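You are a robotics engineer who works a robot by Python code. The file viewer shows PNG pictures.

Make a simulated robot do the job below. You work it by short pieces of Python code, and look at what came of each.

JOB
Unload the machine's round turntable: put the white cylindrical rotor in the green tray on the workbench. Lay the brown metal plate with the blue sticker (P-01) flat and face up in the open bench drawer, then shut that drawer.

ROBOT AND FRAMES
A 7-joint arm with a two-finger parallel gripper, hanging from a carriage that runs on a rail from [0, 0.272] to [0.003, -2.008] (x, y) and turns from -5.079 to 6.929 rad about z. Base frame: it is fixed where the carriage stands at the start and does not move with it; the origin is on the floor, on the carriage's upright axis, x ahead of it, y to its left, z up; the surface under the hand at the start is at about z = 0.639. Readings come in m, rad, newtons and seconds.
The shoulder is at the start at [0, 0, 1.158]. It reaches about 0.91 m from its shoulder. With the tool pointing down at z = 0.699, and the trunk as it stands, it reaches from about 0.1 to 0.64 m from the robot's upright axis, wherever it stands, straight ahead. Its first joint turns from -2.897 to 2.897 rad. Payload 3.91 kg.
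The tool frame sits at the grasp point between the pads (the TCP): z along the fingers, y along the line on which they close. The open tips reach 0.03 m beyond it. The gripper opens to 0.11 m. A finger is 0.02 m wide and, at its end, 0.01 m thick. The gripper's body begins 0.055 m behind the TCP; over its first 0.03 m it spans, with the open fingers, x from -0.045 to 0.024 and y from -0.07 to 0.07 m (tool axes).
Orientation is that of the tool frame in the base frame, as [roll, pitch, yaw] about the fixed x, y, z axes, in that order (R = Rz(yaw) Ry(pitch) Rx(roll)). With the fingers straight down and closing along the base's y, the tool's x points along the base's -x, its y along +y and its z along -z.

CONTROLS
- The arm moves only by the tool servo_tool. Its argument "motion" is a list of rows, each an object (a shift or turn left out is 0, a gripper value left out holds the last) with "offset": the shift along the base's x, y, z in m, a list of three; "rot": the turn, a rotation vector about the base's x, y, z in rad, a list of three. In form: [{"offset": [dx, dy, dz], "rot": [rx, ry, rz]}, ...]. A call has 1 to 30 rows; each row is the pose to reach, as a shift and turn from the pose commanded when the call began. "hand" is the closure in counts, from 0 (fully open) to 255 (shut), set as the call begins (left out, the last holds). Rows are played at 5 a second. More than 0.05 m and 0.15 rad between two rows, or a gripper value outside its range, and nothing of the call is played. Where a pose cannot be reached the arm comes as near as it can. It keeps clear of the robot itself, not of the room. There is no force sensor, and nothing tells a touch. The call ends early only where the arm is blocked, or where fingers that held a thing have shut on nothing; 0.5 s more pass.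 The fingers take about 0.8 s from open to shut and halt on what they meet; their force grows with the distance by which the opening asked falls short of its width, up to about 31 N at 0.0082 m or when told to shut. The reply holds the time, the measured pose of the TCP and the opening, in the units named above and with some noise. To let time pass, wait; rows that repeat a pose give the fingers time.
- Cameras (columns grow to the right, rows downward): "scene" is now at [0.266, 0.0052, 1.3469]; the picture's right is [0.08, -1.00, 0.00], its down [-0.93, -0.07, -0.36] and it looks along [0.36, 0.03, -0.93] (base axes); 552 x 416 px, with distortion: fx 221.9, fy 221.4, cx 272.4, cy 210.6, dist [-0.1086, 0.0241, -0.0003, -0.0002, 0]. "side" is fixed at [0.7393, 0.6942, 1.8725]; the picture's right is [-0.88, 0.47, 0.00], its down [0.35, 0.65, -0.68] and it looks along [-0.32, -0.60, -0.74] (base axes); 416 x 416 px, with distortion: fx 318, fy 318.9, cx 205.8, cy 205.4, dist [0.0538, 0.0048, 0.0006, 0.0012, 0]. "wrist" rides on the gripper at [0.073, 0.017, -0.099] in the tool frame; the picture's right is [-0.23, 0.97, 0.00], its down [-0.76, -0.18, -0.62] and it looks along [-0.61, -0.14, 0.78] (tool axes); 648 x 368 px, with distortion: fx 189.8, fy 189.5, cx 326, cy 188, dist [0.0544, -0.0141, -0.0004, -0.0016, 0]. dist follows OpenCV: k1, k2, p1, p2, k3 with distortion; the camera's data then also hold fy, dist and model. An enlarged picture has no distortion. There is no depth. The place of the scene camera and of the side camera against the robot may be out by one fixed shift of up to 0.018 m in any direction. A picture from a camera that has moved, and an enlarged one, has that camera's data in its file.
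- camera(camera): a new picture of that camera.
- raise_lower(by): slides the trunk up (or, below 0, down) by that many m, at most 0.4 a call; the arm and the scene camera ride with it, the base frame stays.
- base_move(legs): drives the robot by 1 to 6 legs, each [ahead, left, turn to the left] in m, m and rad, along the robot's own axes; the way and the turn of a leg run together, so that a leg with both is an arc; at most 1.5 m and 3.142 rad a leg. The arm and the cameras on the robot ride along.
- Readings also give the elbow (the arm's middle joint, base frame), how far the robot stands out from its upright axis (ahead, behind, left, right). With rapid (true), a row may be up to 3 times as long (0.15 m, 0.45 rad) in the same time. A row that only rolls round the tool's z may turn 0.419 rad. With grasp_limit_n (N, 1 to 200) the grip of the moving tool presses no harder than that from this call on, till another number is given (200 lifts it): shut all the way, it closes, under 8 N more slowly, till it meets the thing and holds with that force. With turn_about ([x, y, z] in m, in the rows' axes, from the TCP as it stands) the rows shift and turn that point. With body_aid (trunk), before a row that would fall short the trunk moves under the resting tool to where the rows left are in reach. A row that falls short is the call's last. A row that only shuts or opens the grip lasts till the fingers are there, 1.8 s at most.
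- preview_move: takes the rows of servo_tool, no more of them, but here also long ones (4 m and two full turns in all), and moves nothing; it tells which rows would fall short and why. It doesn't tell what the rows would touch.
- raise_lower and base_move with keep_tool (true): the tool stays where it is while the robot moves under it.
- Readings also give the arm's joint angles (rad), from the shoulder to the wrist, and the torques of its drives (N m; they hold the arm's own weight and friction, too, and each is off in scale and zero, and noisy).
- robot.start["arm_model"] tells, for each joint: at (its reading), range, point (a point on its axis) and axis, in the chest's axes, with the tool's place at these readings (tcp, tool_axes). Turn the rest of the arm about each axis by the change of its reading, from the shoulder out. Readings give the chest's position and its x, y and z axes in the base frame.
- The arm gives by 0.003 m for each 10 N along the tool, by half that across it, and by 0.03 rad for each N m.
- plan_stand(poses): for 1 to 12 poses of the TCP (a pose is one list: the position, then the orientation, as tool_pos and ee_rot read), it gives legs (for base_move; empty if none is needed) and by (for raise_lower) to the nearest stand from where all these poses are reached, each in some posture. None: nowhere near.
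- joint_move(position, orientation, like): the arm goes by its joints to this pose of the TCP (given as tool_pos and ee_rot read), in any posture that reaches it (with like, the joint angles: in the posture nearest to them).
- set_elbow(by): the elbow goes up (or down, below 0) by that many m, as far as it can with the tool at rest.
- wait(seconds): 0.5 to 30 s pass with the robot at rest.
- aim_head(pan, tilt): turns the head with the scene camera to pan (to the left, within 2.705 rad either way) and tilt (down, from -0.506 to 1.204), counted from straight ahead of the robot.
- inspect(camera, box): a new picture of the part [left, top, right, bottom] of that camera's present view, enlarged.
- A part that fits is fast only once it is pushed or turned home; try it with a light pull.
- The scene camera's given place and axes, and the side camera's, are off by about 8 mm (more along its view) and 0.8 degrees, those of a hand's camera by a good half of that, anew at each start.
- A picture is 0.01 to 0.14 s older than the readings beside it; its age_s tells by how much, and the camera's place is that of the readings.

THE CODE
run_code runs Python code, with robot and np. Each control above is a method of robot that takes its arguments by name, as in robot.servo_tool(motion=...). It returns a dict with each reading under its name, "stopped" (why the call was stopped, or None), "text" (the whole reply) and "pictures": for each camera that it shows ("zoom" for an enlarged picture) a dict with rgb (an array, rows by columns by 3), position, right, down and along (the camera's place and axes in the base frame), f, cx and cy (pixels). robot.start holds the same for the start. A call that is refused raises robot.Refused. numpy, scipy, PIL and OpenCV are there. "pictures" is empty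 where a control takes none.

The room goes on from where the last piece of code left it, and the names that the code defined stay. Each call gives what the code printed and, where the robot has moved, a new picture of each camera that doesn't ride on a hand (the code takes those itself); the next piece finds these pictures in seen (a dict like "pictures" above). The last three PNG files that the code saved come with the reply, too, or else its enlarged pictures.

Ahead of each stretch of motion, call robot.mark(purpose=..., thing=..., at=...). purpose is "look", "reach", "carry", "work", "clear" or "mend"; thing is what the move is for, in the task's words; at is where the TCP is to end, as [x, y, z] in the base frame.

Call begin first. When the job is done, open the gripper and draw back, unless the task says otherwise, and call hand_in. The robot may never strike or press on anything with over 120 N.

Request:
begin()

```text
The code runs in /workdir/runs/start0.
time: 0.0
tool_pos: [0.355, -0.4122, 1.2814]
ee_rot: [-3.141, 0.0, -3.14]
gripper_width: 0.1099
joint angles: [0.237, 2.04, 1.286, 1.11, 1.241, 2.011, 1.651]
joint torques: [2.12, 20.01, -6.03, 0.56, -0.27, 0.04, -0.37]
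elbow: [0.2952, -0.1076, 1.3306]
trunk travel left (down, up): [-0.081, 0.499]
robot x, y, heading: [0.0015, -0.0031, 0.003]
stands out: [0.404, 0.094, 0.095, 0.481]
chest position: [0.0002, -0.0001, 1.1581]
chest axes: [[1.0, 0.0, 0.0], [0.0, 1.0, 0.0], [0.0, 0.0, 1.0]]
head pan, tilt: [0.079, 1.201]
at 0 s; pictures: scene, side
```

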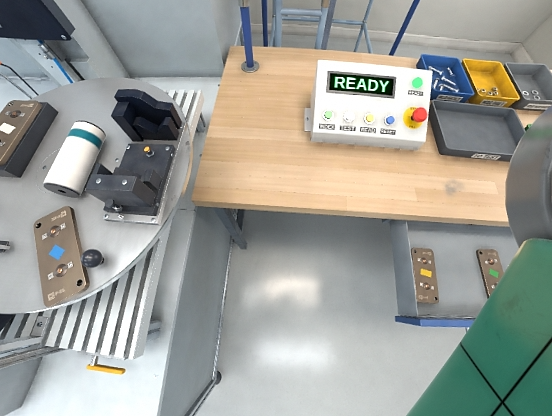

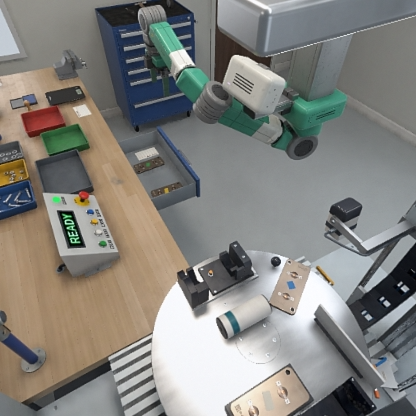

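```python
import json
from PIL import Image
s=robot.start
for k,v in s.items():
    if k not in('pictures','text'): print(k,v)
for k,p in s['pictures'].items():
    print(k,{a:b for a,b in p.items() if a!='rgb'})
def save(p,n,sc=1):
    im=Image.fromarray(np.asarray(p['rgb']).astype('uint8'))
    if sc!=1: im=im.resize((int(im.width*sc),int(im.height*sc)),Image.LANCZOS)
    im.save(n)
z1=robot.inspect(camera='scene',box=[0,80,200,320])['pictures']['zoom']
z2=robot.inspect(camera='side',box=[160,220,360,416])['pictures']['zoom']
z3=robot.inspect(camera='side',box=[0,80,220,240])['pictures']['zoom']
for i,z in enumerate((z1,z2,z3)):
    print({a:b for a,b in z.items() if a!='rgb'},z['rgb'].shape); save(z,f'z{i}.png')
```

```text
stopped None
time 0.0
tool_pos [0.355, -0.4122, 1.2814]
ee_rot [-3.141, 0.0, -3.14]
gripper_width 0.1099
joint angles [0.237, 2.04, 1.286, 1.11, 1.241, 2.011, 1.651]
joint torques [2.12, 20.01, -6.03, 0.56, -0.27, 0.04, -0.37]
elbow [0.2952, -0.1076, 1.3306]
trunk travel left (down, up) [-0.081, 0.499]
robot x, y, heading [0.0015, -0.0031, 0.003]
stands out [0.404, 0.094, 0.095, 0.481]
chest position [0.0002, -0.0001, 1.1581]
chest axes [[1.0, 0.0, 0.0], [0.0, 1.0, 0.0], [0.0, 0.0, 1.0]]
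head pan, tilt [0.079, 1.201]
arm_model {'at': [0.23667, 2.03994, 1.28596, 1.11055, 1.24023, 2.00992, 1.65195], 'range': [[-2.86234, 2.86234], [-1.15192, 2.16421], [-2.56563, 2.56563], [0.03491, 2.56563], [-2.86234, 2.86234], [-2.00713, 2.00713], [-3.00197, 3.00197]], 'point': [[0.0, 0.0, 0.1028], [0.0, 0.0, 0.0], [0.0925, -0.0223, 0.0482], [0.2953, -0.1082, 0.1702], [0.3383, -0.1996, 0.2281], [0.3553, -0.4109, 0.3277], [0.3553, -0.4109, 0.2577]], 'axis': [[0.0, 0.0, -1.0], [-0.2344, -0.9721, 0.0], [0.8671, -0.2091, 0.4521], [0.3559, -0.3749, -0.856], [0.0729, -0.9021, 0.4253], [0.9968, 0.0805, 0.0], [0.0, -0.0001, -1.0]], 'slides': [False, False, False, False, False, False, False], 'tcp': [0.3553, -0.4109, 0.1227], 'tool_axes': [[-1.0, 0.0005, 0.0], [0.0005, 1.0, -0.0001], [0.0, -0.0001, -1.0]]}
scene {'position': array([0.266 , 0.0052, 1.3469]), 'right': array([ 0.0787, -0.9969,  0.    ]), 'down': array([-0.9292, -0.0733, -0.3624]), 'along': array([ 0.3612,  0.0285, -0.932 ]), 'f': 221.9, 'cx': 272.4, 'cy': 210.6, 'fy': 221.4, 'dist': array([-0.1086,  0.0241, -0.0003, -0.0002,  0.    ]), 'model': 'radial', 'age_s': 0.091}
wrist {'position': array([ 0.2818, -0.3947,  1.3797]), 'right': array([ 2.288e-01,  9.734e-01, -6.000e-04]), 'down': array([ 0.7619, -0.1787,  0.6225]), 'along': array([ 0.6059, -0.1429, -0.7825]), 'f': 189.8, 'cx': 326.0, 'cy': 188.0, 'fy': 189.5, 'dist': array([ 0.0544, -0.0141, -0.0004, -0.0016,  0.    ]), 'model': 'radial', 'age_s': 0.075}
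side {'position': array([0.7393, 0.6942, 1.8725]), 'right': array([-0.882 ,  0.4713,  0.    ]), 'down': array([ 0.3474,  0.6502, -0.6756]), 'along': array([-0.3184, -0.5959, -0.7372]), 'f': 318.0, 'cx': 205.8, 'cy': 205.4, 'fy': 318.9, 'dist': array([0.0538, 0.0048, 0.0006, 0.0012, 0.    ]), 'model': 'radial', 'age_s': 0.103}
{'position': array([0.266 , 0.0052, 1.3469]), 'right': array([ 0.0787, -0.9969,  0.    ]), 'down': array([-0.9292, -0.0733, -0.3624]), 'along': array([ 0.3612,  0.0285, -0.932 ]), 'f': 338.3, 'cx': 488.9, 'cy': 226.5, 'age_s': 0.091} (417, 552, 3)
{'position': array([0.7393, 0.6942, 1.8725]), 'right': array([-0.882 ,  0.4713,  0.    ]), 'down': array([ 0.3474,  0.6502, -0.6756]), 'along': array([-0.3184, -0.5959, -0.7372]), 'f': 669.0, 'cx': 96.2, 'cy': -17.9, 'age_s': 0.103} (416, 416, 3)
{'position': array([0.7393, 0.6942, 1.8725]), 'right': array([-0.882 ,  0.4713,  0.    ]), 'down': array([ 0.3474,  0.6502, -0.6756]), 'along': array([-0.3184, -0.5959, -0.7372]), 'f': 613.1, 'cx': 388.5, 'cy': 294.2, 'age_s': 0.103} (416, 416, 3)
at 0 s; pictures: z0.png, z1.png, z2.png
```

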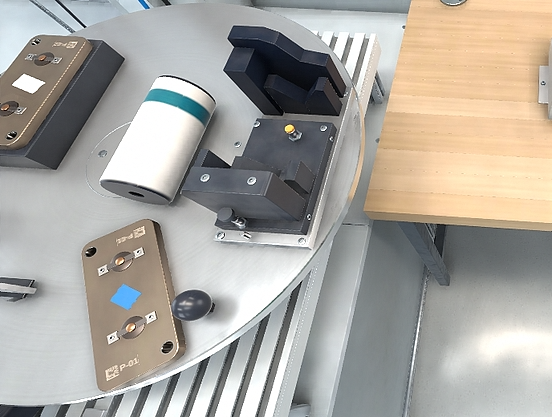

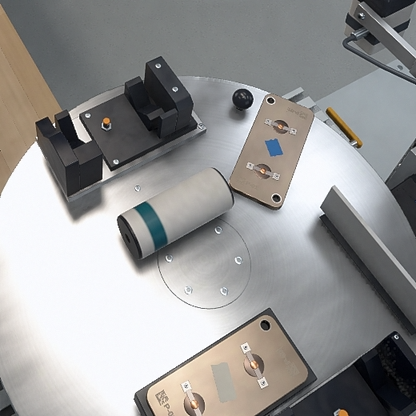

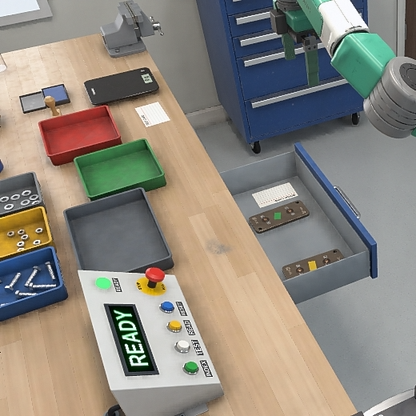

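```python
import cv2
from scipy.spatial.transform import Rotation as Rot
def ray(p,u,v):
    f=p['f']; fy=p.get('fy',f)
    if p.get('dist') is not None:
        K=np.array([[f,0,p['cx']],[0,fy,p['cy']],[0,0,1.]])
        x,y=cv2.undistortPointsIter(np.array([[[u,v]]],float),K,np.array(p['dist'],float),None,None,(3,100,1e-9))[0,0]
    else: x,y=(u-p['cx'])/f,(v-p['cy'])/fy
    d=np.array(p['along'])+x*np.array(p['right'])+y*np.array(p['down'])
    return np.array(p['position']),d/np.linalg.norm(d)
def atz(p,u,v,z):
    o,d=ray(p,u,v); return o+d*(z-o[2])/d[2]
def tri(*obs):
    A=np.zeros((3,3));b=np.zeros(3);R=[]
    for p,u,v in obs:
        o,d=ray(p,u,v);M=np.eye(3)-np.outer(d,d);A+=M;b+=M@o;R.append((o,M))
    x=np.linalg.solve(A,b)
    return x.round(4),[round(float(np.linalg.norm(M@(x-o))),4) for o,M in R]
def proj(p,X):
    X=np.atleast_2d(X)-np.array(p['position'])
    c=np.stack([X@p['right'],X@p['down'],X@p['along']],1)
    f=p['f'];K=np.array([[f,0,p['cx']],[0,p.get('fy',f),p['cy']],[0,0,1.]])
    d=np.array(p['dist'],float) if p.get('dist') is not None else np.zeros(5)
    return cv2.projectPoints(c,np.zeros(3),np.zeros(3),K,d)[0][:,0]
def zoom(cam,box,name=None,sc=2):
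    z=robot.inspect(camera=cam,box=box)['pictures']['zoom']
    if name: save(z,name,sc)
    return z
a1=zoom('scene',[10,200,130,315],'a1.png')
b1=zoom('side',[255,245,330,320],'b1.png')
save(robot.start['pictures']['wrist'],'w.png',2)
```

```text
at 0 s; pictures: a1.png, b1.png, w.png
```

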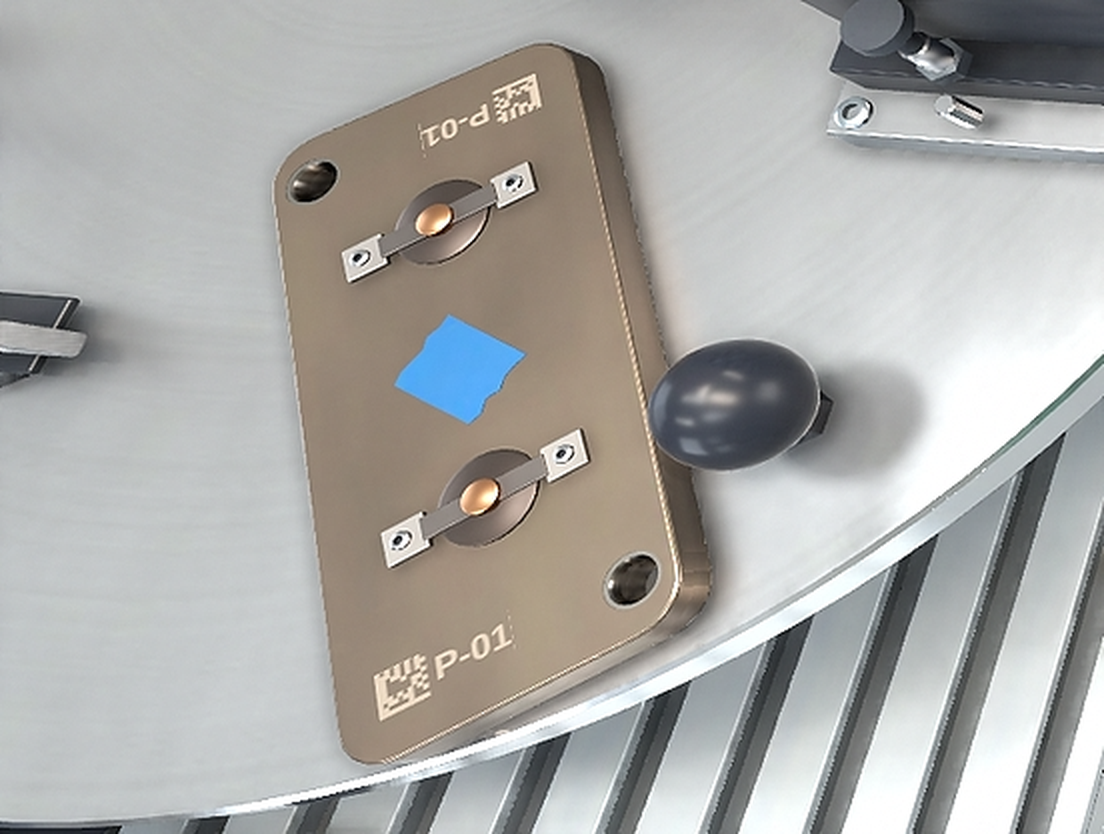

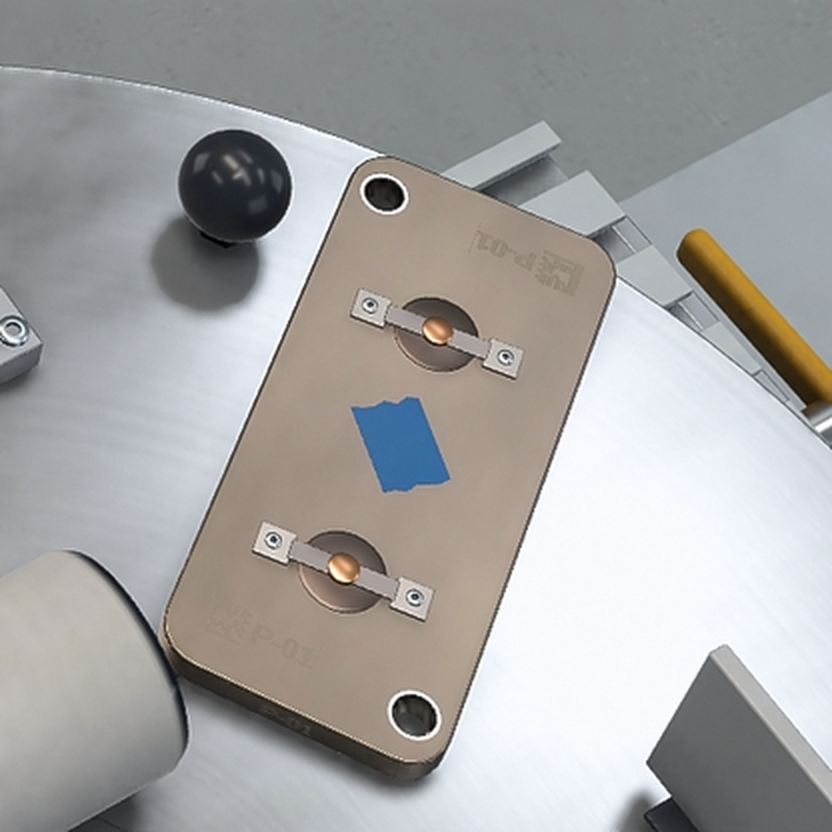

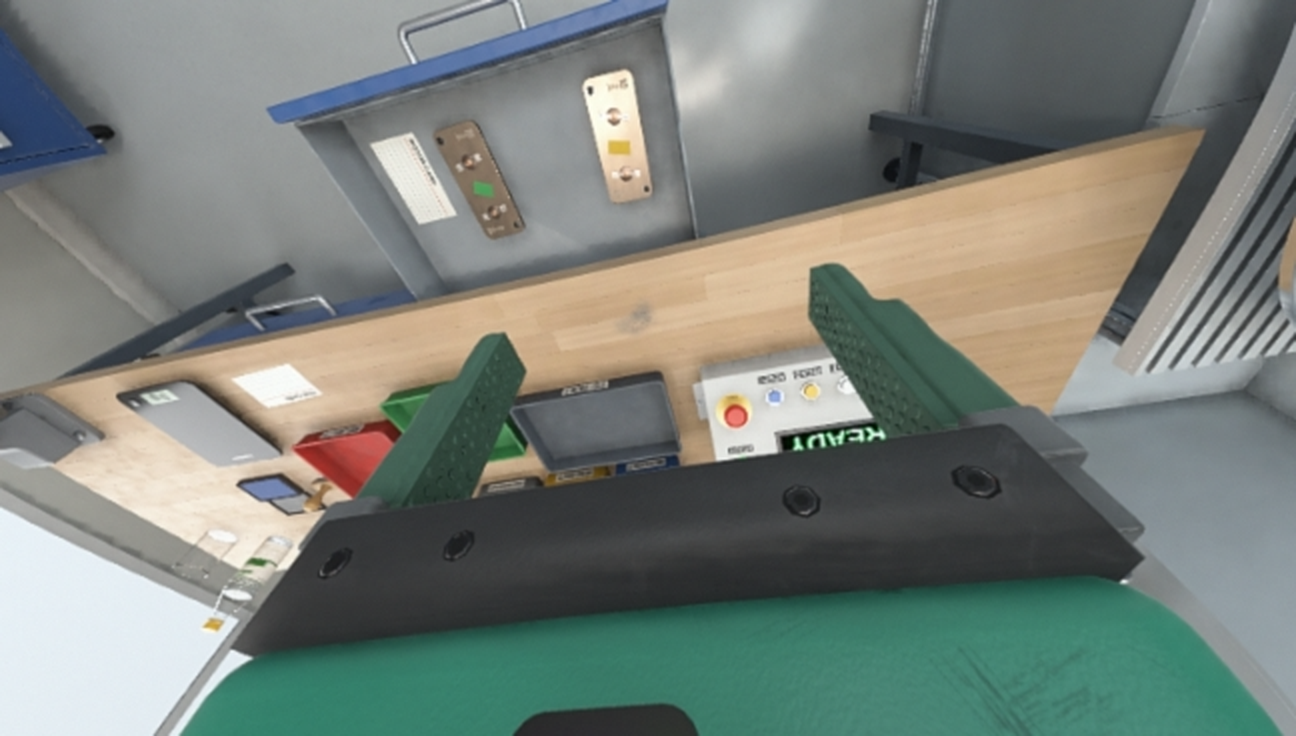

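```python
def h(p,u,v,sc=2): return (p,(u+.5)/sc-.5,(v+.5)/sc-.5)
pl={'holeA':((312,181),(414,713)),'holeB':((632,578),(384,193)),'cuA':((433,218),(343,568)),'cuB':((479,495),(437,330)),
's1':((361,258),(415,597)),'s2':((513,183),(273,540)),'s3':((402,540),(505,357)),'s4':((564,453),(370,305)),'knob':((735,404),(235,185)),'bolt':((853,111),(14,329))}
PL={}
for k,(a,b) in pl.items():
    PL[k]=tri(h(a1,*a),h(b1,*b));print(k,PL[k])
a2=zoom('scene',[30,105,130,215],'a2.png')
b2=zoom('side',[205,280,285,360],'b2.png')
b3=zoom('side',[115,125,210,220],'b3.png')
```

```text
holeA (array([0.3354, 0.4533, 0.9915]), [0.0054, 0.0054])
holeB (array([0.2461, 0.3257, 0.9938]), [0.0059, 0.0059])
cuA (array([0.3278, 0.4132, 0.9944]), [0.0052, 0.0052])
cuB (array([0.2617, 0.3689, 0.9954]), [0.0057, 0.0057])
s1 (array([0.316 , 0.4284, 0.9932]), [0.0056, 0.0056])
s2 (array([0.3388, 0.3976, 0.9936]), [0.0052, 0.0052])
s3 (array([0.25 , 0.384, 0.994]), [0.0059, 0.0059])
s4 (array([0.2728, 0.3533, 0.9948]), [0.0057, 0.0057])
knob (array([0.287 , 0.3078, 1.0045]), [0.0053, 0.0053])
bolt (array([0.3645, 0.313 , 0.9969]), [0.0048, 0.0048])
at 0 s; pictures: a2.png, b2.png, b3.png
```

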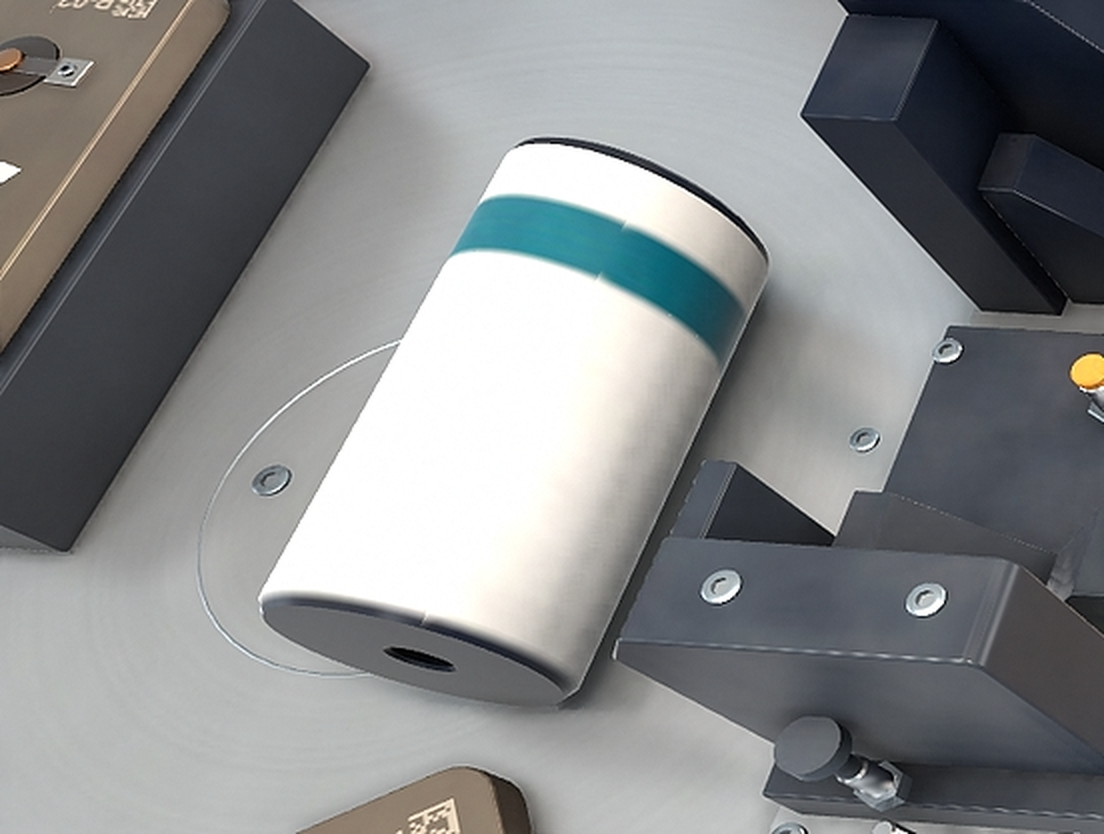

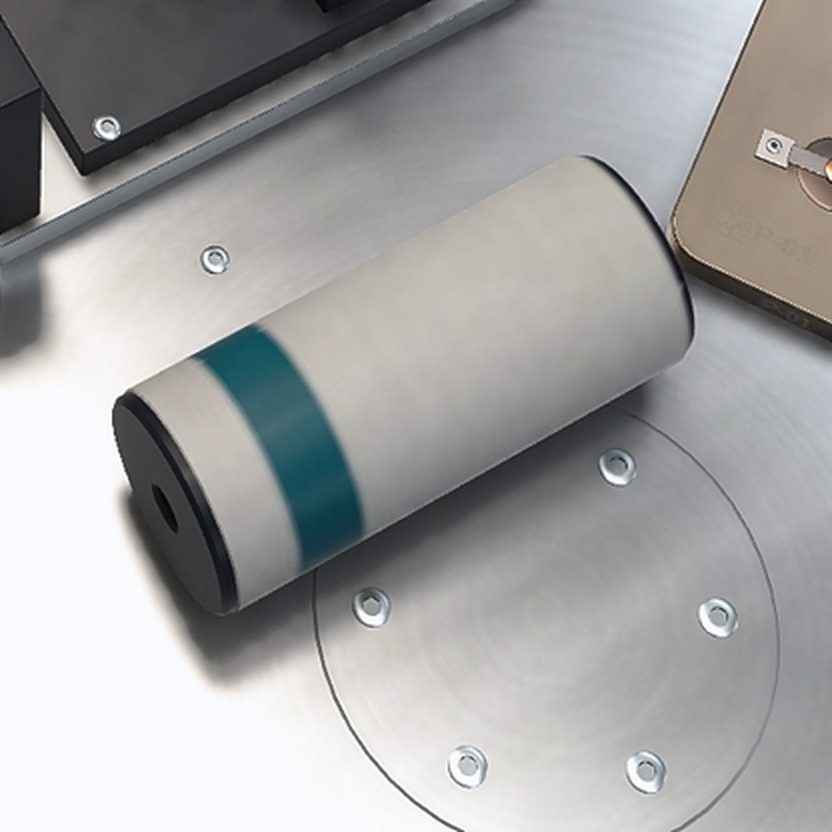

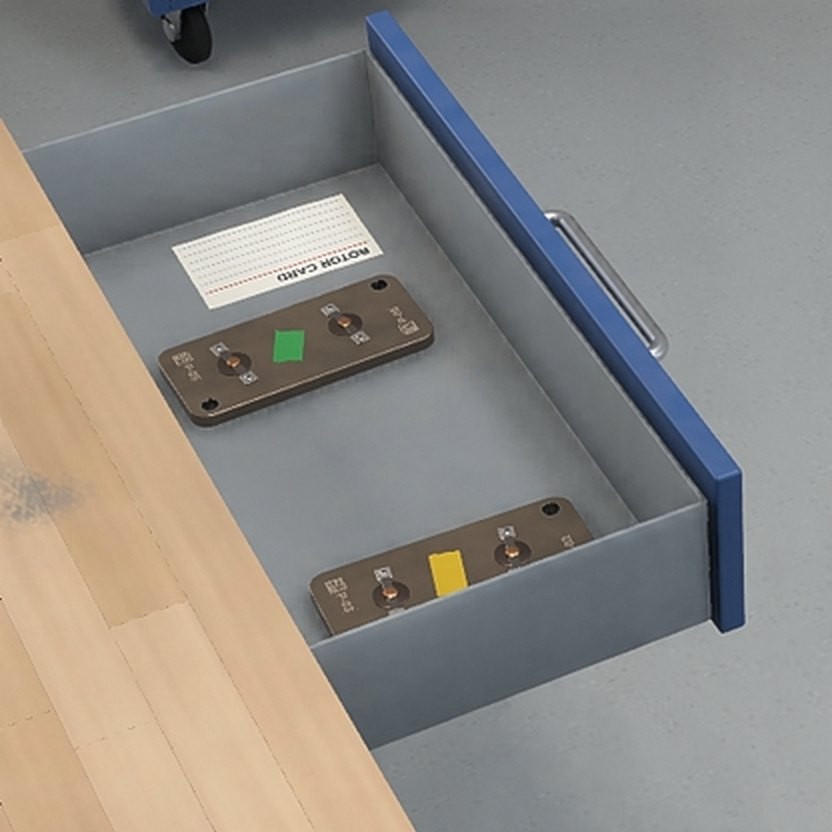

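```python
a3=zoom('scene',[380,210,520,335],'a3.png')
c3=zoom('wrist',[130,0,370,150],'c3.png')
b4=zoom('side',[130,30,200,100],'b4.png')
```

```text
at 0 s; pictures: a3.png, c3.png, b4.png
```

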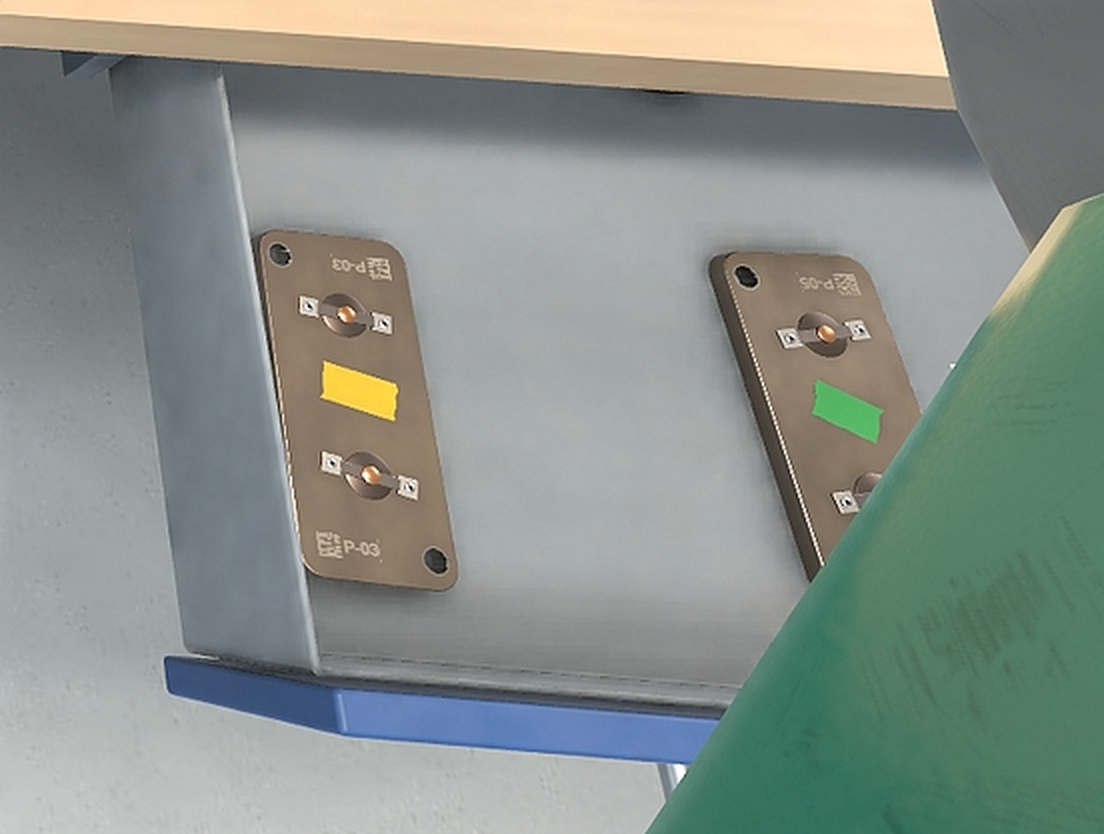

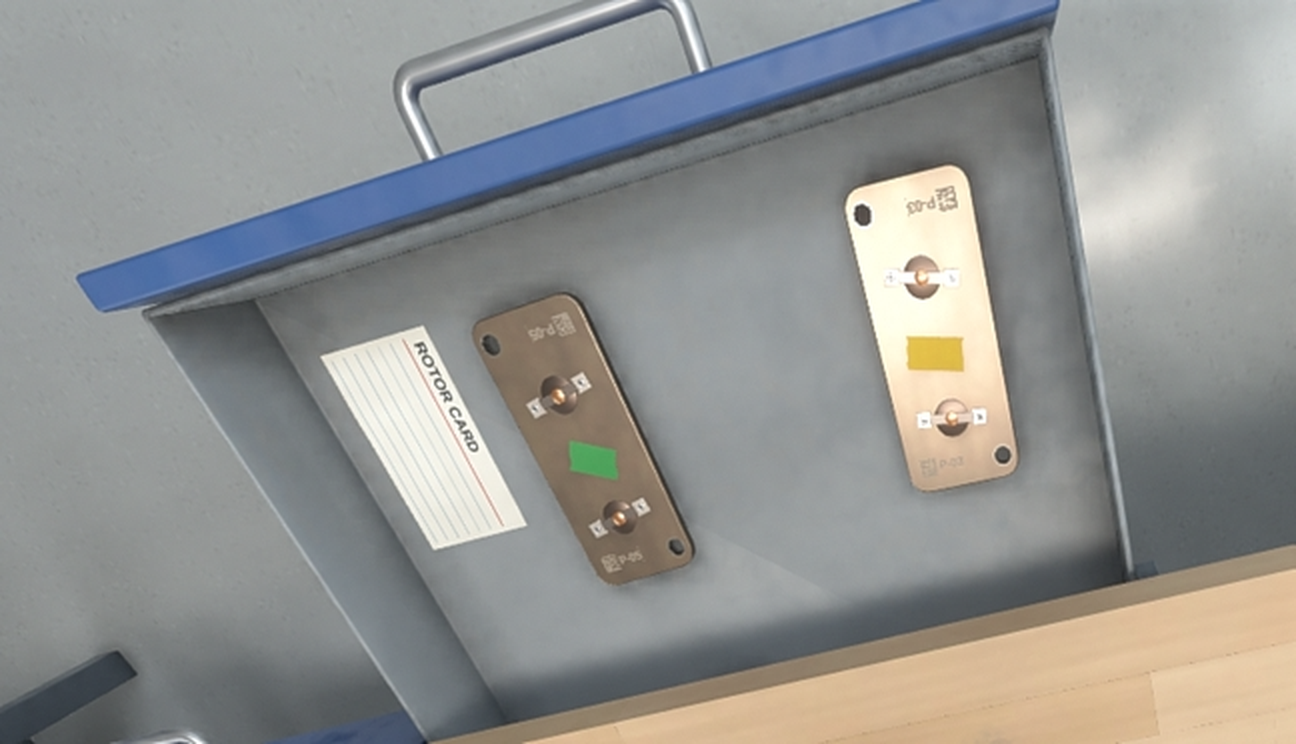

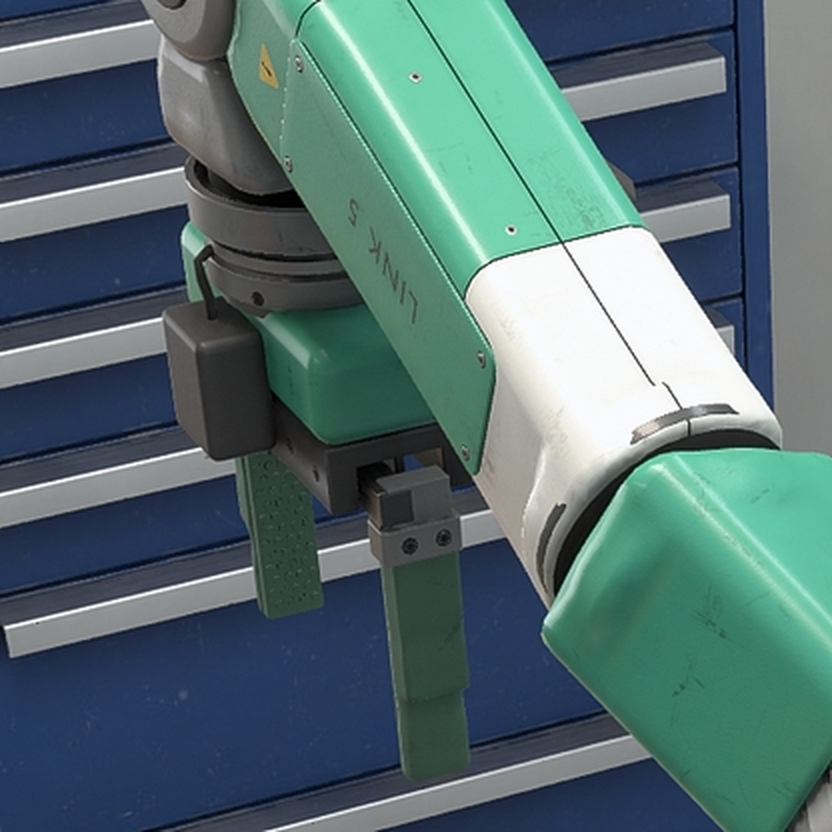

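```python
a5=zoom('scene',[290,45,530,175],'a5.png')
c5=zoom('wrist',[240,150,460,260],'c5.png')
b5=zoom('side',[10,140,150,280],'b5.png')
```

```text
at 0 s; pictures: a5.png, c5.png, b5.png
```

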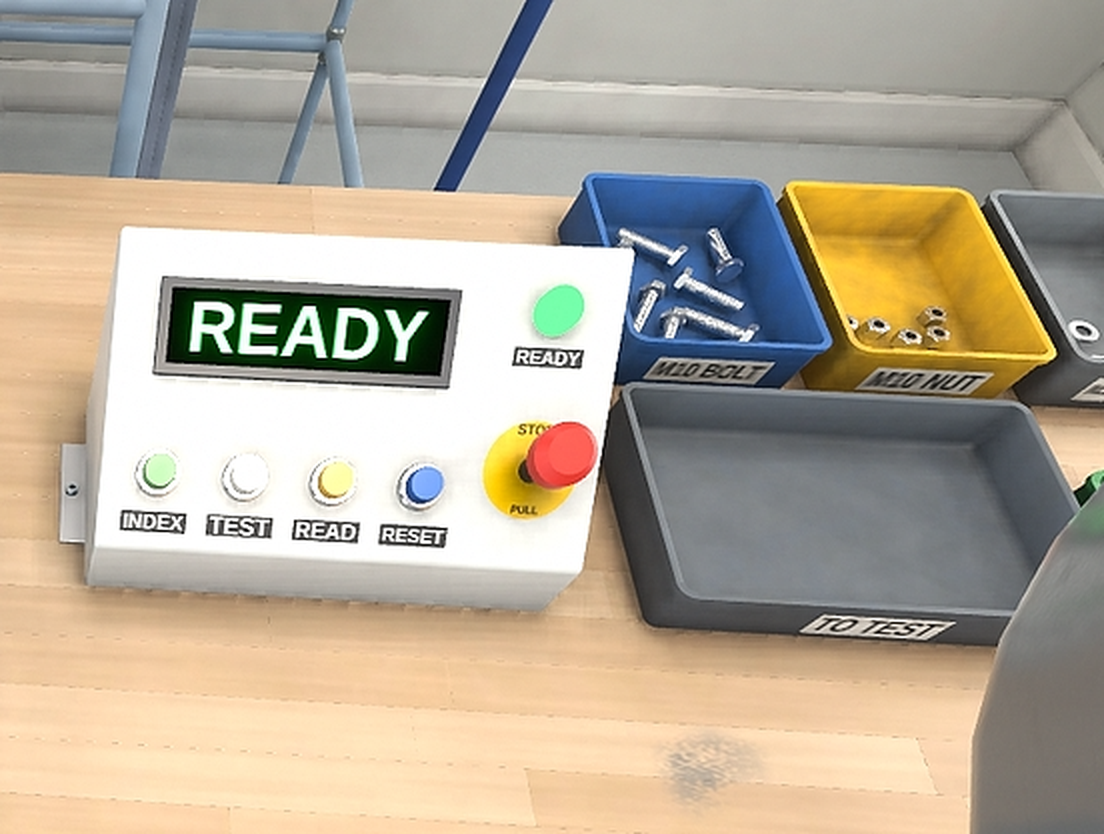

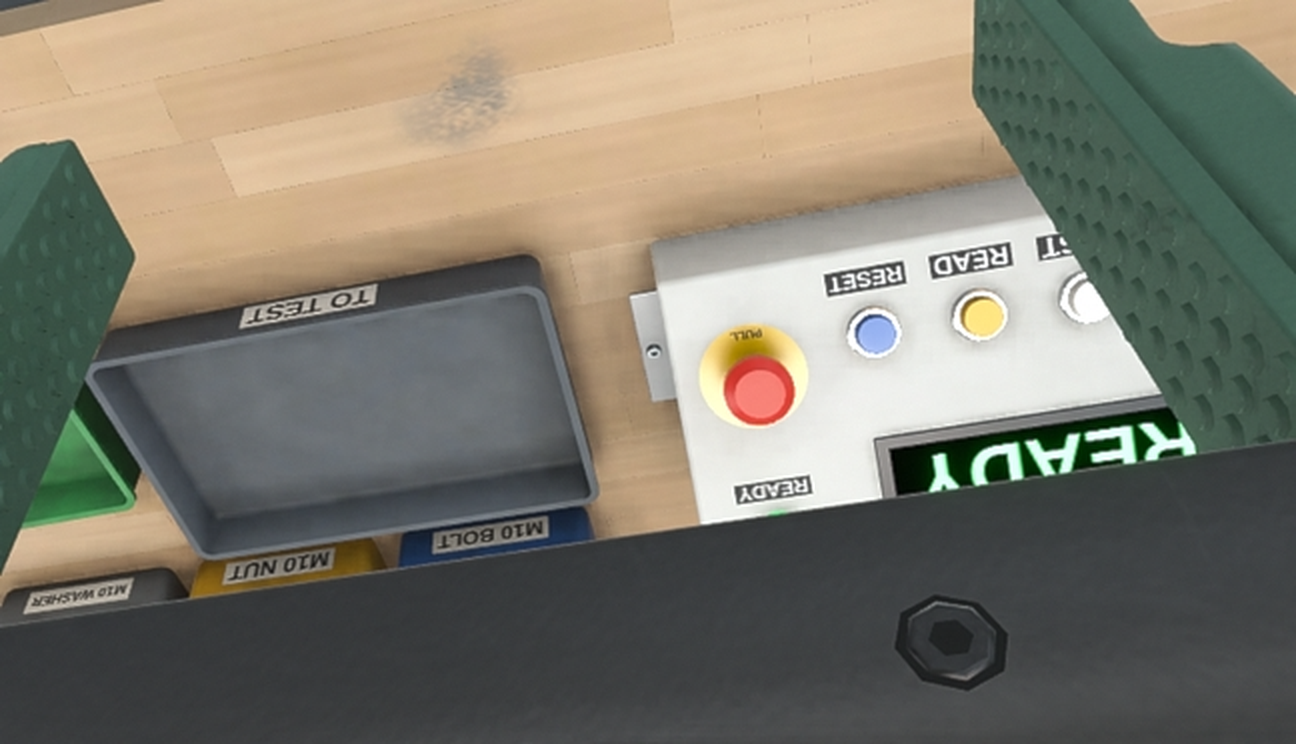

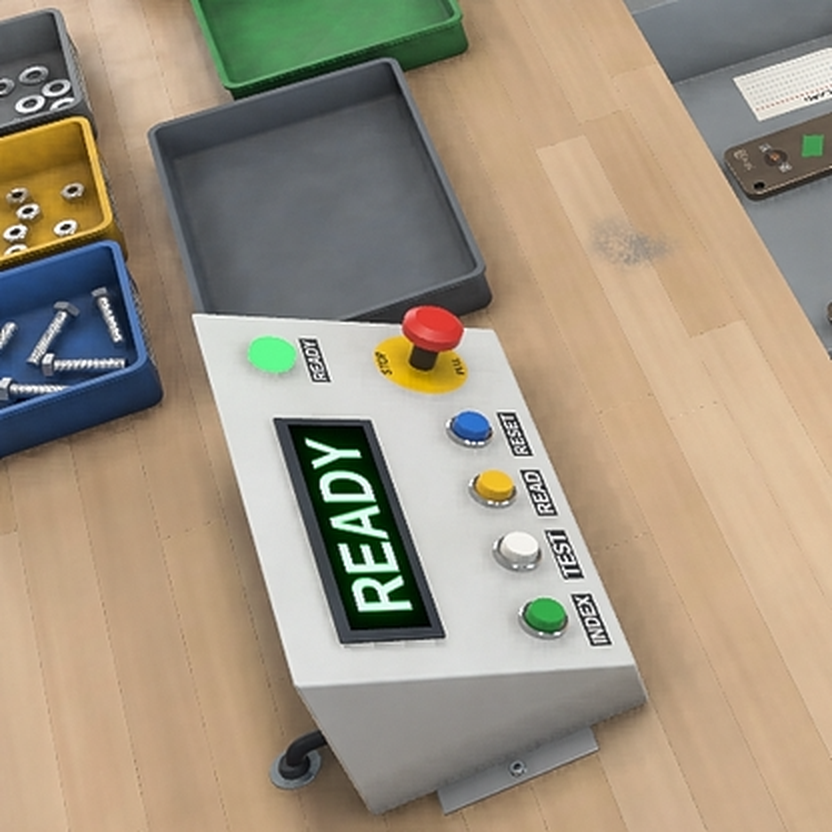

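```python
from scipy.optimize import least_squares
for p in (a1,a2,a3,a5,z1,robot.start['pictures']['scene']): p['cam']='scene'
for p in (b1,b2,b3,b4,b5,z2,z3,robot.start['pictures']['side']): p['cam']='side'
for p in (c3,c5,robot.start['pictures']['wrist']): p['cam']='wrist'
def zoom(cam,box,name=None,sc=2):
    z=robot.inspect(camera=cam,box=box)['pictures']['zoom']; z['cam']=cam
    if name: save(z,name,sc)
    return z
def cam(c,name=None,sc=2):
    z=robot.camera(camera=c)['pictures'][c]; z['cam']=c
    if name: save(z,name,sc)
    return z
OBS={k:[h(a1,*a),h(b1,*b)] for k,(a,b) in pl.items() if k!='knob'}
OBS.update({
'tb1':[h(a2,864,439),h(b2,215,259)],'fb1':[h(a2,947,350),h(b2,106,127)],
'y_cu_in':[h(a3,346,314),h(b3,390,593),h(c3,952,418)],'y_cu_out':[h(a3,372,475),h(b3,512,551),h(c3,922,277)],
'y_hole_out':[h(a3,435,561),h(b3,550,509),h(c3,862,214)],'y_hole_in':[h(a3,280,254),h(c3,1002,455)],
'g_cu_in':[h(a3,826,334),h(b3,233,362),h(c3,619,518)],'g_hole_in':[h(a3,745,277),h(b3,209,404),h(c3,676,546)],
'g_cu_out':[h(b3,344,322),h(c3,558,396)],'g_hole_out':[h(b3,379,285),h(c3,490,344)],
'card1':[h(b3,172,246),h(c3,434,549)],'card2':[h(b3,342,194),h(c3,320,355)],'card3':[h(b3,383,254),h(c3,423,326)],'card4':[h(b3,211,309),h(c3,527,525)],
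'reset':[h(a5,426,484),h(b5,471,423),h(c5,876,335)],'read':[h(a5,337,478),h(b5,494,483),h(c5,983,316)],'index':[h(a5,160,469),h(b5,545,611)],
'stop':[h(a5,567,451),h(b5,433,322),h(c5,759,393)],'lamp':[h(a5,559,310),h(b5,271,354)],
'screwL':[h(a5,72,489),h(b5,517,768)],'disp1':[h(a5,450,388),h(b5,371,420),h(c5,875,438)],'disp2':[h(a5,161,276),h(b5,339,643)],
'wood1':[h(a5,920,738),h(b5,536,150),h(c5,238,196)],'wood2':[h(a5,934,793),h(b5,583,136),h(c5,212,139)],
})
KNOWN=[]
T0=np.array(robot.start['tool_pos'])
KNOWN+=[(h(b4,294,614),T0+[0,-.055,-.03]),(h(b4,439,777),T0+[0,.065,-.03])]
KNOWN+=[(h(c5,72,141),T0+[-.01,-.055,-.03]),(h(c5,134,257),T0+[.01,-.055,-.03]),(h(c5,974,95),T0+[.01,.055,-.03])]
SAMEZ=[['holeA','holeB'],['cuA','cuB'],['s1','s2','s3','s4'],['y_cu_in','y_cu_out','g_cu_in','g_cu_out'],['y_hole_in','y_hole_out','g_hole_in','g_hole_out'],['card1','card2','card3','card4'],['wood1','wood2'],['reset','read','index']]
CI={'scene':0,'side':6,'wrist':12}
CAL=np.zeros(21)
def fix(p,c=None):
    if p.get('fixed'): return p
    c=CAL if c is None else c
    i=CI[p['cam']];R=np.stack([p['right'],p['down'],p['along']],1)
    q=dict(p);q['position']=np.array(p['position'])+R@c[i:i+3]+(c[18:21] if i<12 else 0)
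    R=R@Rot.from_rotvec(c[i+3:i+6]).as_matrix()
    q['right'],q['down'],q['along']=R.T;q['fixed']=True
    return q
def camdir(p,u,v):
    o,d=ray(p,u,v);R=np.stack([p['right'],p['down'],p['along']],1);return np.linalg.solve(R,d)
def BA():
    global CAL,PTS
    keys=list(OBS);X0=np.array([tri(*OBS[k])[0] for k in keys])
    L=[(j,p,camdir(p,u,v)) for j,k in enumerate(keys) for p,u,v in OBS[k]]
    K=[(X,p,camdir(p,u,v)) for (p,u,v),X in KNOWN]
    sig=np.array([.005,.005,.008,.009,.009,.009]*2+[.003,.003,.004,.005,.005,.005]+[.008]*3)
    def res(x):
        c=x[:21];X=x[21:].reshape(-1,3);r=[c/sig];cache={}
        def e(p,d,P):
            if id(p) not in cache:
                q=fix(p,c);cache[id(p)]=(q['position'],np.stack([q['right'],q['down'],q['along']],1))
            o,R=cache[id(p)];w=R@d;w/=np.linalg.norm(w);v=P-o;n=np.linalg.norm(v);return v/n-w,n
        for j,p,d in L:
            a,n=e(p,d,X[j]);r.append(a/(0.002 if p['cam']=='wrist' else 0.001))
        for P,p,d in K:
            a,n=e(p,d,P);r.append(a*n/0.0012)
        for g in SAMEZ:
            z=np.array([X[keys.index(k),2] for k in g]);r.append((z-z.mean())/0.0005)
        return np.concatenate(r)
    s=least_squares(res,np.r_[np.zeros(21),X0.ravel()],loss='soft_l1',x_scale=0.01)
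    CAL=s.x[:21];PTS=dict(zip(keys,s.x[21:].reshape(-1,3)))
    print('cost',s.cost,'max',np.abs(s.fun).max());print(CAL[:18].reshape(3,6).round(4),CAL[18:].round(4))
BA()
for k in PTS: print(k,PTS[k].round(4),tri(*[(fix(p),u,v) for p,u,v in OBS[k]])[1])
def H(p,u,v,sc=2): return h(fix(p),u,v,sc)
for (p,u,v),X in KNOWN: print(u,v,proj(fix(p),X),proj(p,X))
```

```text
cost 6.591844803310321 max 1.350204206214469
[[-0.0017  0.0005 -0.0051  0.0065 -0.0039  0.0024]
 [-0.0031  0.0031  0.0046 -0.0051 -0.0015  0.0023]
 [-0.0007 -0.0015  0.0054  0.0021  0.     -0.0037]] [ 0.0045  0.0027 -0.0045]
holeA [0.3455 0.4615 0.9889] [0.0001, 0.0001]
holeB [0.2555 0.3338 0.9888] [0.0001, 0.0001]
cuA [0.3377 0.4216 0.9912] [0.0002, 0.0002]
cuB [0.2712 0.377  0.9912] [0.0001, 0.0001]
s1 [0.326  0.4366 0.9902] [0.0001, 0.0001]
s2 [0.3488 0.4062 0.9902] [0.0001, 0.0001]
s3 [0.2596 0.3919 0.9901] [0.0, 0.0]
s4 [0.2824 0.3617 0.9902] [0.0001, 0.0001]
bolt [0.3748 0.3219 0.9922] [0.0003, 0.0003]
tb1 [0.5027 0.3565 0.9801] [0.0001, 0.0001]
fb1 [0.5169 0.3187 1.0064] [0.0, 0.0]
y_cu_in [ 0.4051 -0.4708  0.6535] [0.0002, 0.0002, 0.0002]
y_cu_out [ 0.3254 -0.4686  0.6535] [0.0004, 0.0004, 0.0003]
y_hole_out [ 0.2876 -0.4944  0.6499] [0.0001, 0.0, 0.0001]
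y_hole_in [ 0.4352 -0.4441  0.6499] [0.0002, 0.0002]
g_cu_in [ 0.4138 -0.7169  0.6535] [0.0001, 0.0, 0.0001]
g_hole_in [ 0.4416 -0.6877  0.6499] [0.0005, 0.0006, 0.0003]
g_cu_out [ 0.3344 -0.7199  0.6535] [0.0001, 0.0001]
g_hole_out [ 0.2977 -0.7489  0.6499] [0.0, 0.0]
card1 [ 0.4051 -0.8651  0.6416] [0.0004, 0.0004]
card2 [ 0.2787 -0.8649  0.6416] [0.0003, 0.0003]
card3 [ 0.2792 -0.7893  0.6416] [0.0001, 0.0001]
card4 [ 0.405  -0.7893  0.6416] [0.0002, 0.0002]
reset [ 0.7581 -0.289   0.8794] [0.0005, 0.0001, 0.0005]
read [ 0.7584 -0.2289  0.8794] [0.0002, 0.0001, 0.0003]
index [ 0.7577 -0.109   0.8795] [0.0003, 0.0003]
stop [ 0.7574 -0.3615  0.9125] [0.0005, 0.0003, 0.0003]
lamp [ 0.8603 -0.3617  0.9324] [0.0001, 0.0001]
screwL [ 0.8085 -0.0581  0.8064] [0.0, 0.0]
disp1 [ 0.8162 -0.2983  0.9059] [0.0006, 0.0005, 0.0003]
disp2 [ 0.8701 -0.0983  0.9355] [0.0002, 0.0002]
wood1 [ 0.6312 -0.6491  0.802 ] [0.001, 0.0007, 0.0004]
wood2 [ 0.5894 -0.6472  0.8018] [0.0003, 0.0003, 0.0001]
146.75 306.75 [[146.91118658 306.92543358]] [[138.64239073 334.07269902]]
219.25 388.25 [[219.09012306 388.22462076]] [[209.73712006 415.9808507 ]]
35.75 70.25 [[35.49044547 67.55659905]] [[40.46036694 63.91177147]]
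66.75 128.25 [[ 68.97224818 128.62377154]] [[ 72.68888499 123.07367691]]
486.75 47.25 [[483.2640577   49.50861549]] [[471.79642228  44.857967  ]]
at 0 s; pictures: none, as the robot has not moved
```

```python
ZT=0.977
# rotor: tangent rays
sil=[H(a2,500,163),H(a2,400,345),H(a2,263,590),H(a2,765,285),H(a2,700,418),H(a2,584,680),H(b2,135,387),H(b2,350,270),H(b2,560,158),H(b2,240,608),H(b2,480,473),H(b2,680,360)]
def rr(x):
    c=np.array([0.46,x[0],x[1]]);a=np.array([np.cos(x[2]),np.sin(x[2]),0]);r=[]
    for s in sil:
        o,d=ray(*s);n=np.cross(d,a);n/=np.linalg.norm(n);r.append(abs((c-o)@n)-x[3])
    return r
s=least_squares(rr,[0.44,1.01,0,0.035]);print(s.x,np.round(s.fun,4))
c=np.array([0.46,s.x[0],s.x[1]]);ax=np.array([np.cos(s.x[2]),np.sin(s.x[2]),0])
print('ends',atz(*H(a2,418,658),s.x[1]),atz(*H(b2,165,508),s.x[1]))
print('plate edges')
for q in [H(a1,274,200),H(a1,340,735),H(a1,575,70),H(a1,678,570),H(a1,310,137),H(a1,520,48),H(a1,395,760),H(a1,650,628),H(b1,350,180),H(b1,167,620),H(b1,614,285),H(b1,443,742),H(b1,400,158),H(b1,595,240),H(b1,190,660),H(b1,400,760)]:
    P=atz(*q,0.9888);pc=(PTS['holeA']+PTS['holeB'])/2;u=PTS['cuA']-PTS['cuB'];u/=np.linalg.norm(u);v=np.array([-u[1],u[0],0]);print(P.round(4),round((P-pc)@u,4),round((P-pc)@v,4))
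print(pc,u,np.degrees(np.arctan2(u[1],u[0])))
kn=tri(H(a1,735,404),H(b1,235,185));print('knob',kn,(kn[0]-pc)@u,(kn[0]-pc)@v, 56/2/b1['f']*np.linalg.norm(kn[0]-b1['position']))
print('fixture bolts',tri(H(a2,721,585),H(z2,175,89,1)),tri(H(a2,925,599),H(z2,158,66,1)))
print('drawer front corners',tri(H(b3,386,11),H(c3,77,277)),tri(H(b3,367,17),H(c3,103,311)),tri(H(b3,741,471),H(a3,343,735)),tri(H(b3,718,477),H(a3,336,689)),'bottom',tri(H(b3,745,624),H(a3,169,693)))
print('drawer box',tri(H(b3,366,51),H(c3,143,314)),tri(H(b3,706,502),H(a3,317,673),H(c3,1049,33)))
print('handle',tri(H(b3,559,216),H(c3,404,78)))
print('bench edge',atz(*H(b3,0,122),.802),atz(*H(b3,414,830),.802),atz(*H(a3,0,15),.802),atz(*H(a3,940,78),.802))
b6=zoom('side',[30,110,100,170],'b6.png')
c6=zoom('wrist',[160,170,290,250],'c6.png')
b7=zoom('side',[250,180,416,416],'b7.png')
```

```text
[0.41931294 1.00932653 0.00709807 0.02987107] [ 0.0004  0.     -0.0001  0.0003 -0.0005  0.0005 -0.0002  0.0001 -0.0002
 -0.0004 -0.      0.0002]
ends [0.4103652  0.41951978 1.00932653] [0.55634664 0.41982551 1.00932653]
plate edges
[0.3397 0.4692 0.9888] 0.0724 0.0376
[0.217  0.3866 0.9888] -0.0755 0.0373
[0.3818 0.4057 0.9888] 0.072 -0.0385
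[0.2581 0.3234 0.9888] -0.0766 -0.0381
[0.3574 0.4687 0.9888] 0.0869 0.0273
[0.387  0.4239 0.9888] 0.0864 -0.0264
[0.213  0.3713 0.9888] -0.0873 0.0268
[0.245  0.3246 0.9888] -0.0868 -0.0298
[0.2613 0.3261 0.9888] -0.0725 -0.0376
[0.3862 0.4107 0.9888] 0.0784 -0.0368
[0.2176 0.3883 0.9888] -0.074 0.0384
[0.3439 0.4709 0.9888] 0.0768 0.0367
[0.2441 0.3269 0.9888] -0.0863 -0.0273
[0.2127 0.3745 0.9888] -0.0858 0.0297
[0.3874 0.4225 0.9888] 0.0861 -0.0277
[0.3565 0.4695 0.9888] 0.0865 0.0285
[0.3005029  0.39765093 0.98883586] [8.30552865e-01 5.56939236e-01 7.91409069e-04] 33.844400691541495
knob (array([0.2966, 0.3164, 0.9991]), [0.0, 0.0]) -0.04848527477319696 -0.06530951073752336 0.016475442301835983
fixture bolts (array([0.4068, 0.2895, 1.0695]), [0.0, 0.0]) (array([0.407 , 0.2448, 1.0691]), [0.0, 0.0])
drawer front corners (array([ 0.2193, -0.8932,  0.7569]), [0.0006, 0.0006]) (array([ 0.2351, -0.8895,  0.7594]), [0.0001, 0.0001]) (array([ 0.2164, -0.3684,  0.7545]), [0.0002, 0.0002]) (array([ 0.2331, -0.365 ,  0.7601]), [0.0003, 0.0003]) bottom (array([ 0.2169, -0.3673,  0.628 ]), [0.0004, 0.0004])
drawer box (array([ 0.2392, -0.8899,  0.7329]), [0.0, 0.0]) (array([ 0.2387, -0.3721,  0.7372]), [0.001, 0.0015, 0.002])
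handle (array([ 0.1792, -0.7049,  0.6947]), [0.0011, 0.0011])
bench edge [ 0.50337025 -0.83149937  0.802     ] [ 0.4997684  -0.16980416  0.802     ] [ 0.49794361 -0.23827464  0.802     ] [ 0.49938662 -0.64635372  0.802     ]
at 0 s; pictures: b6.png, c6.png, b7.png
```

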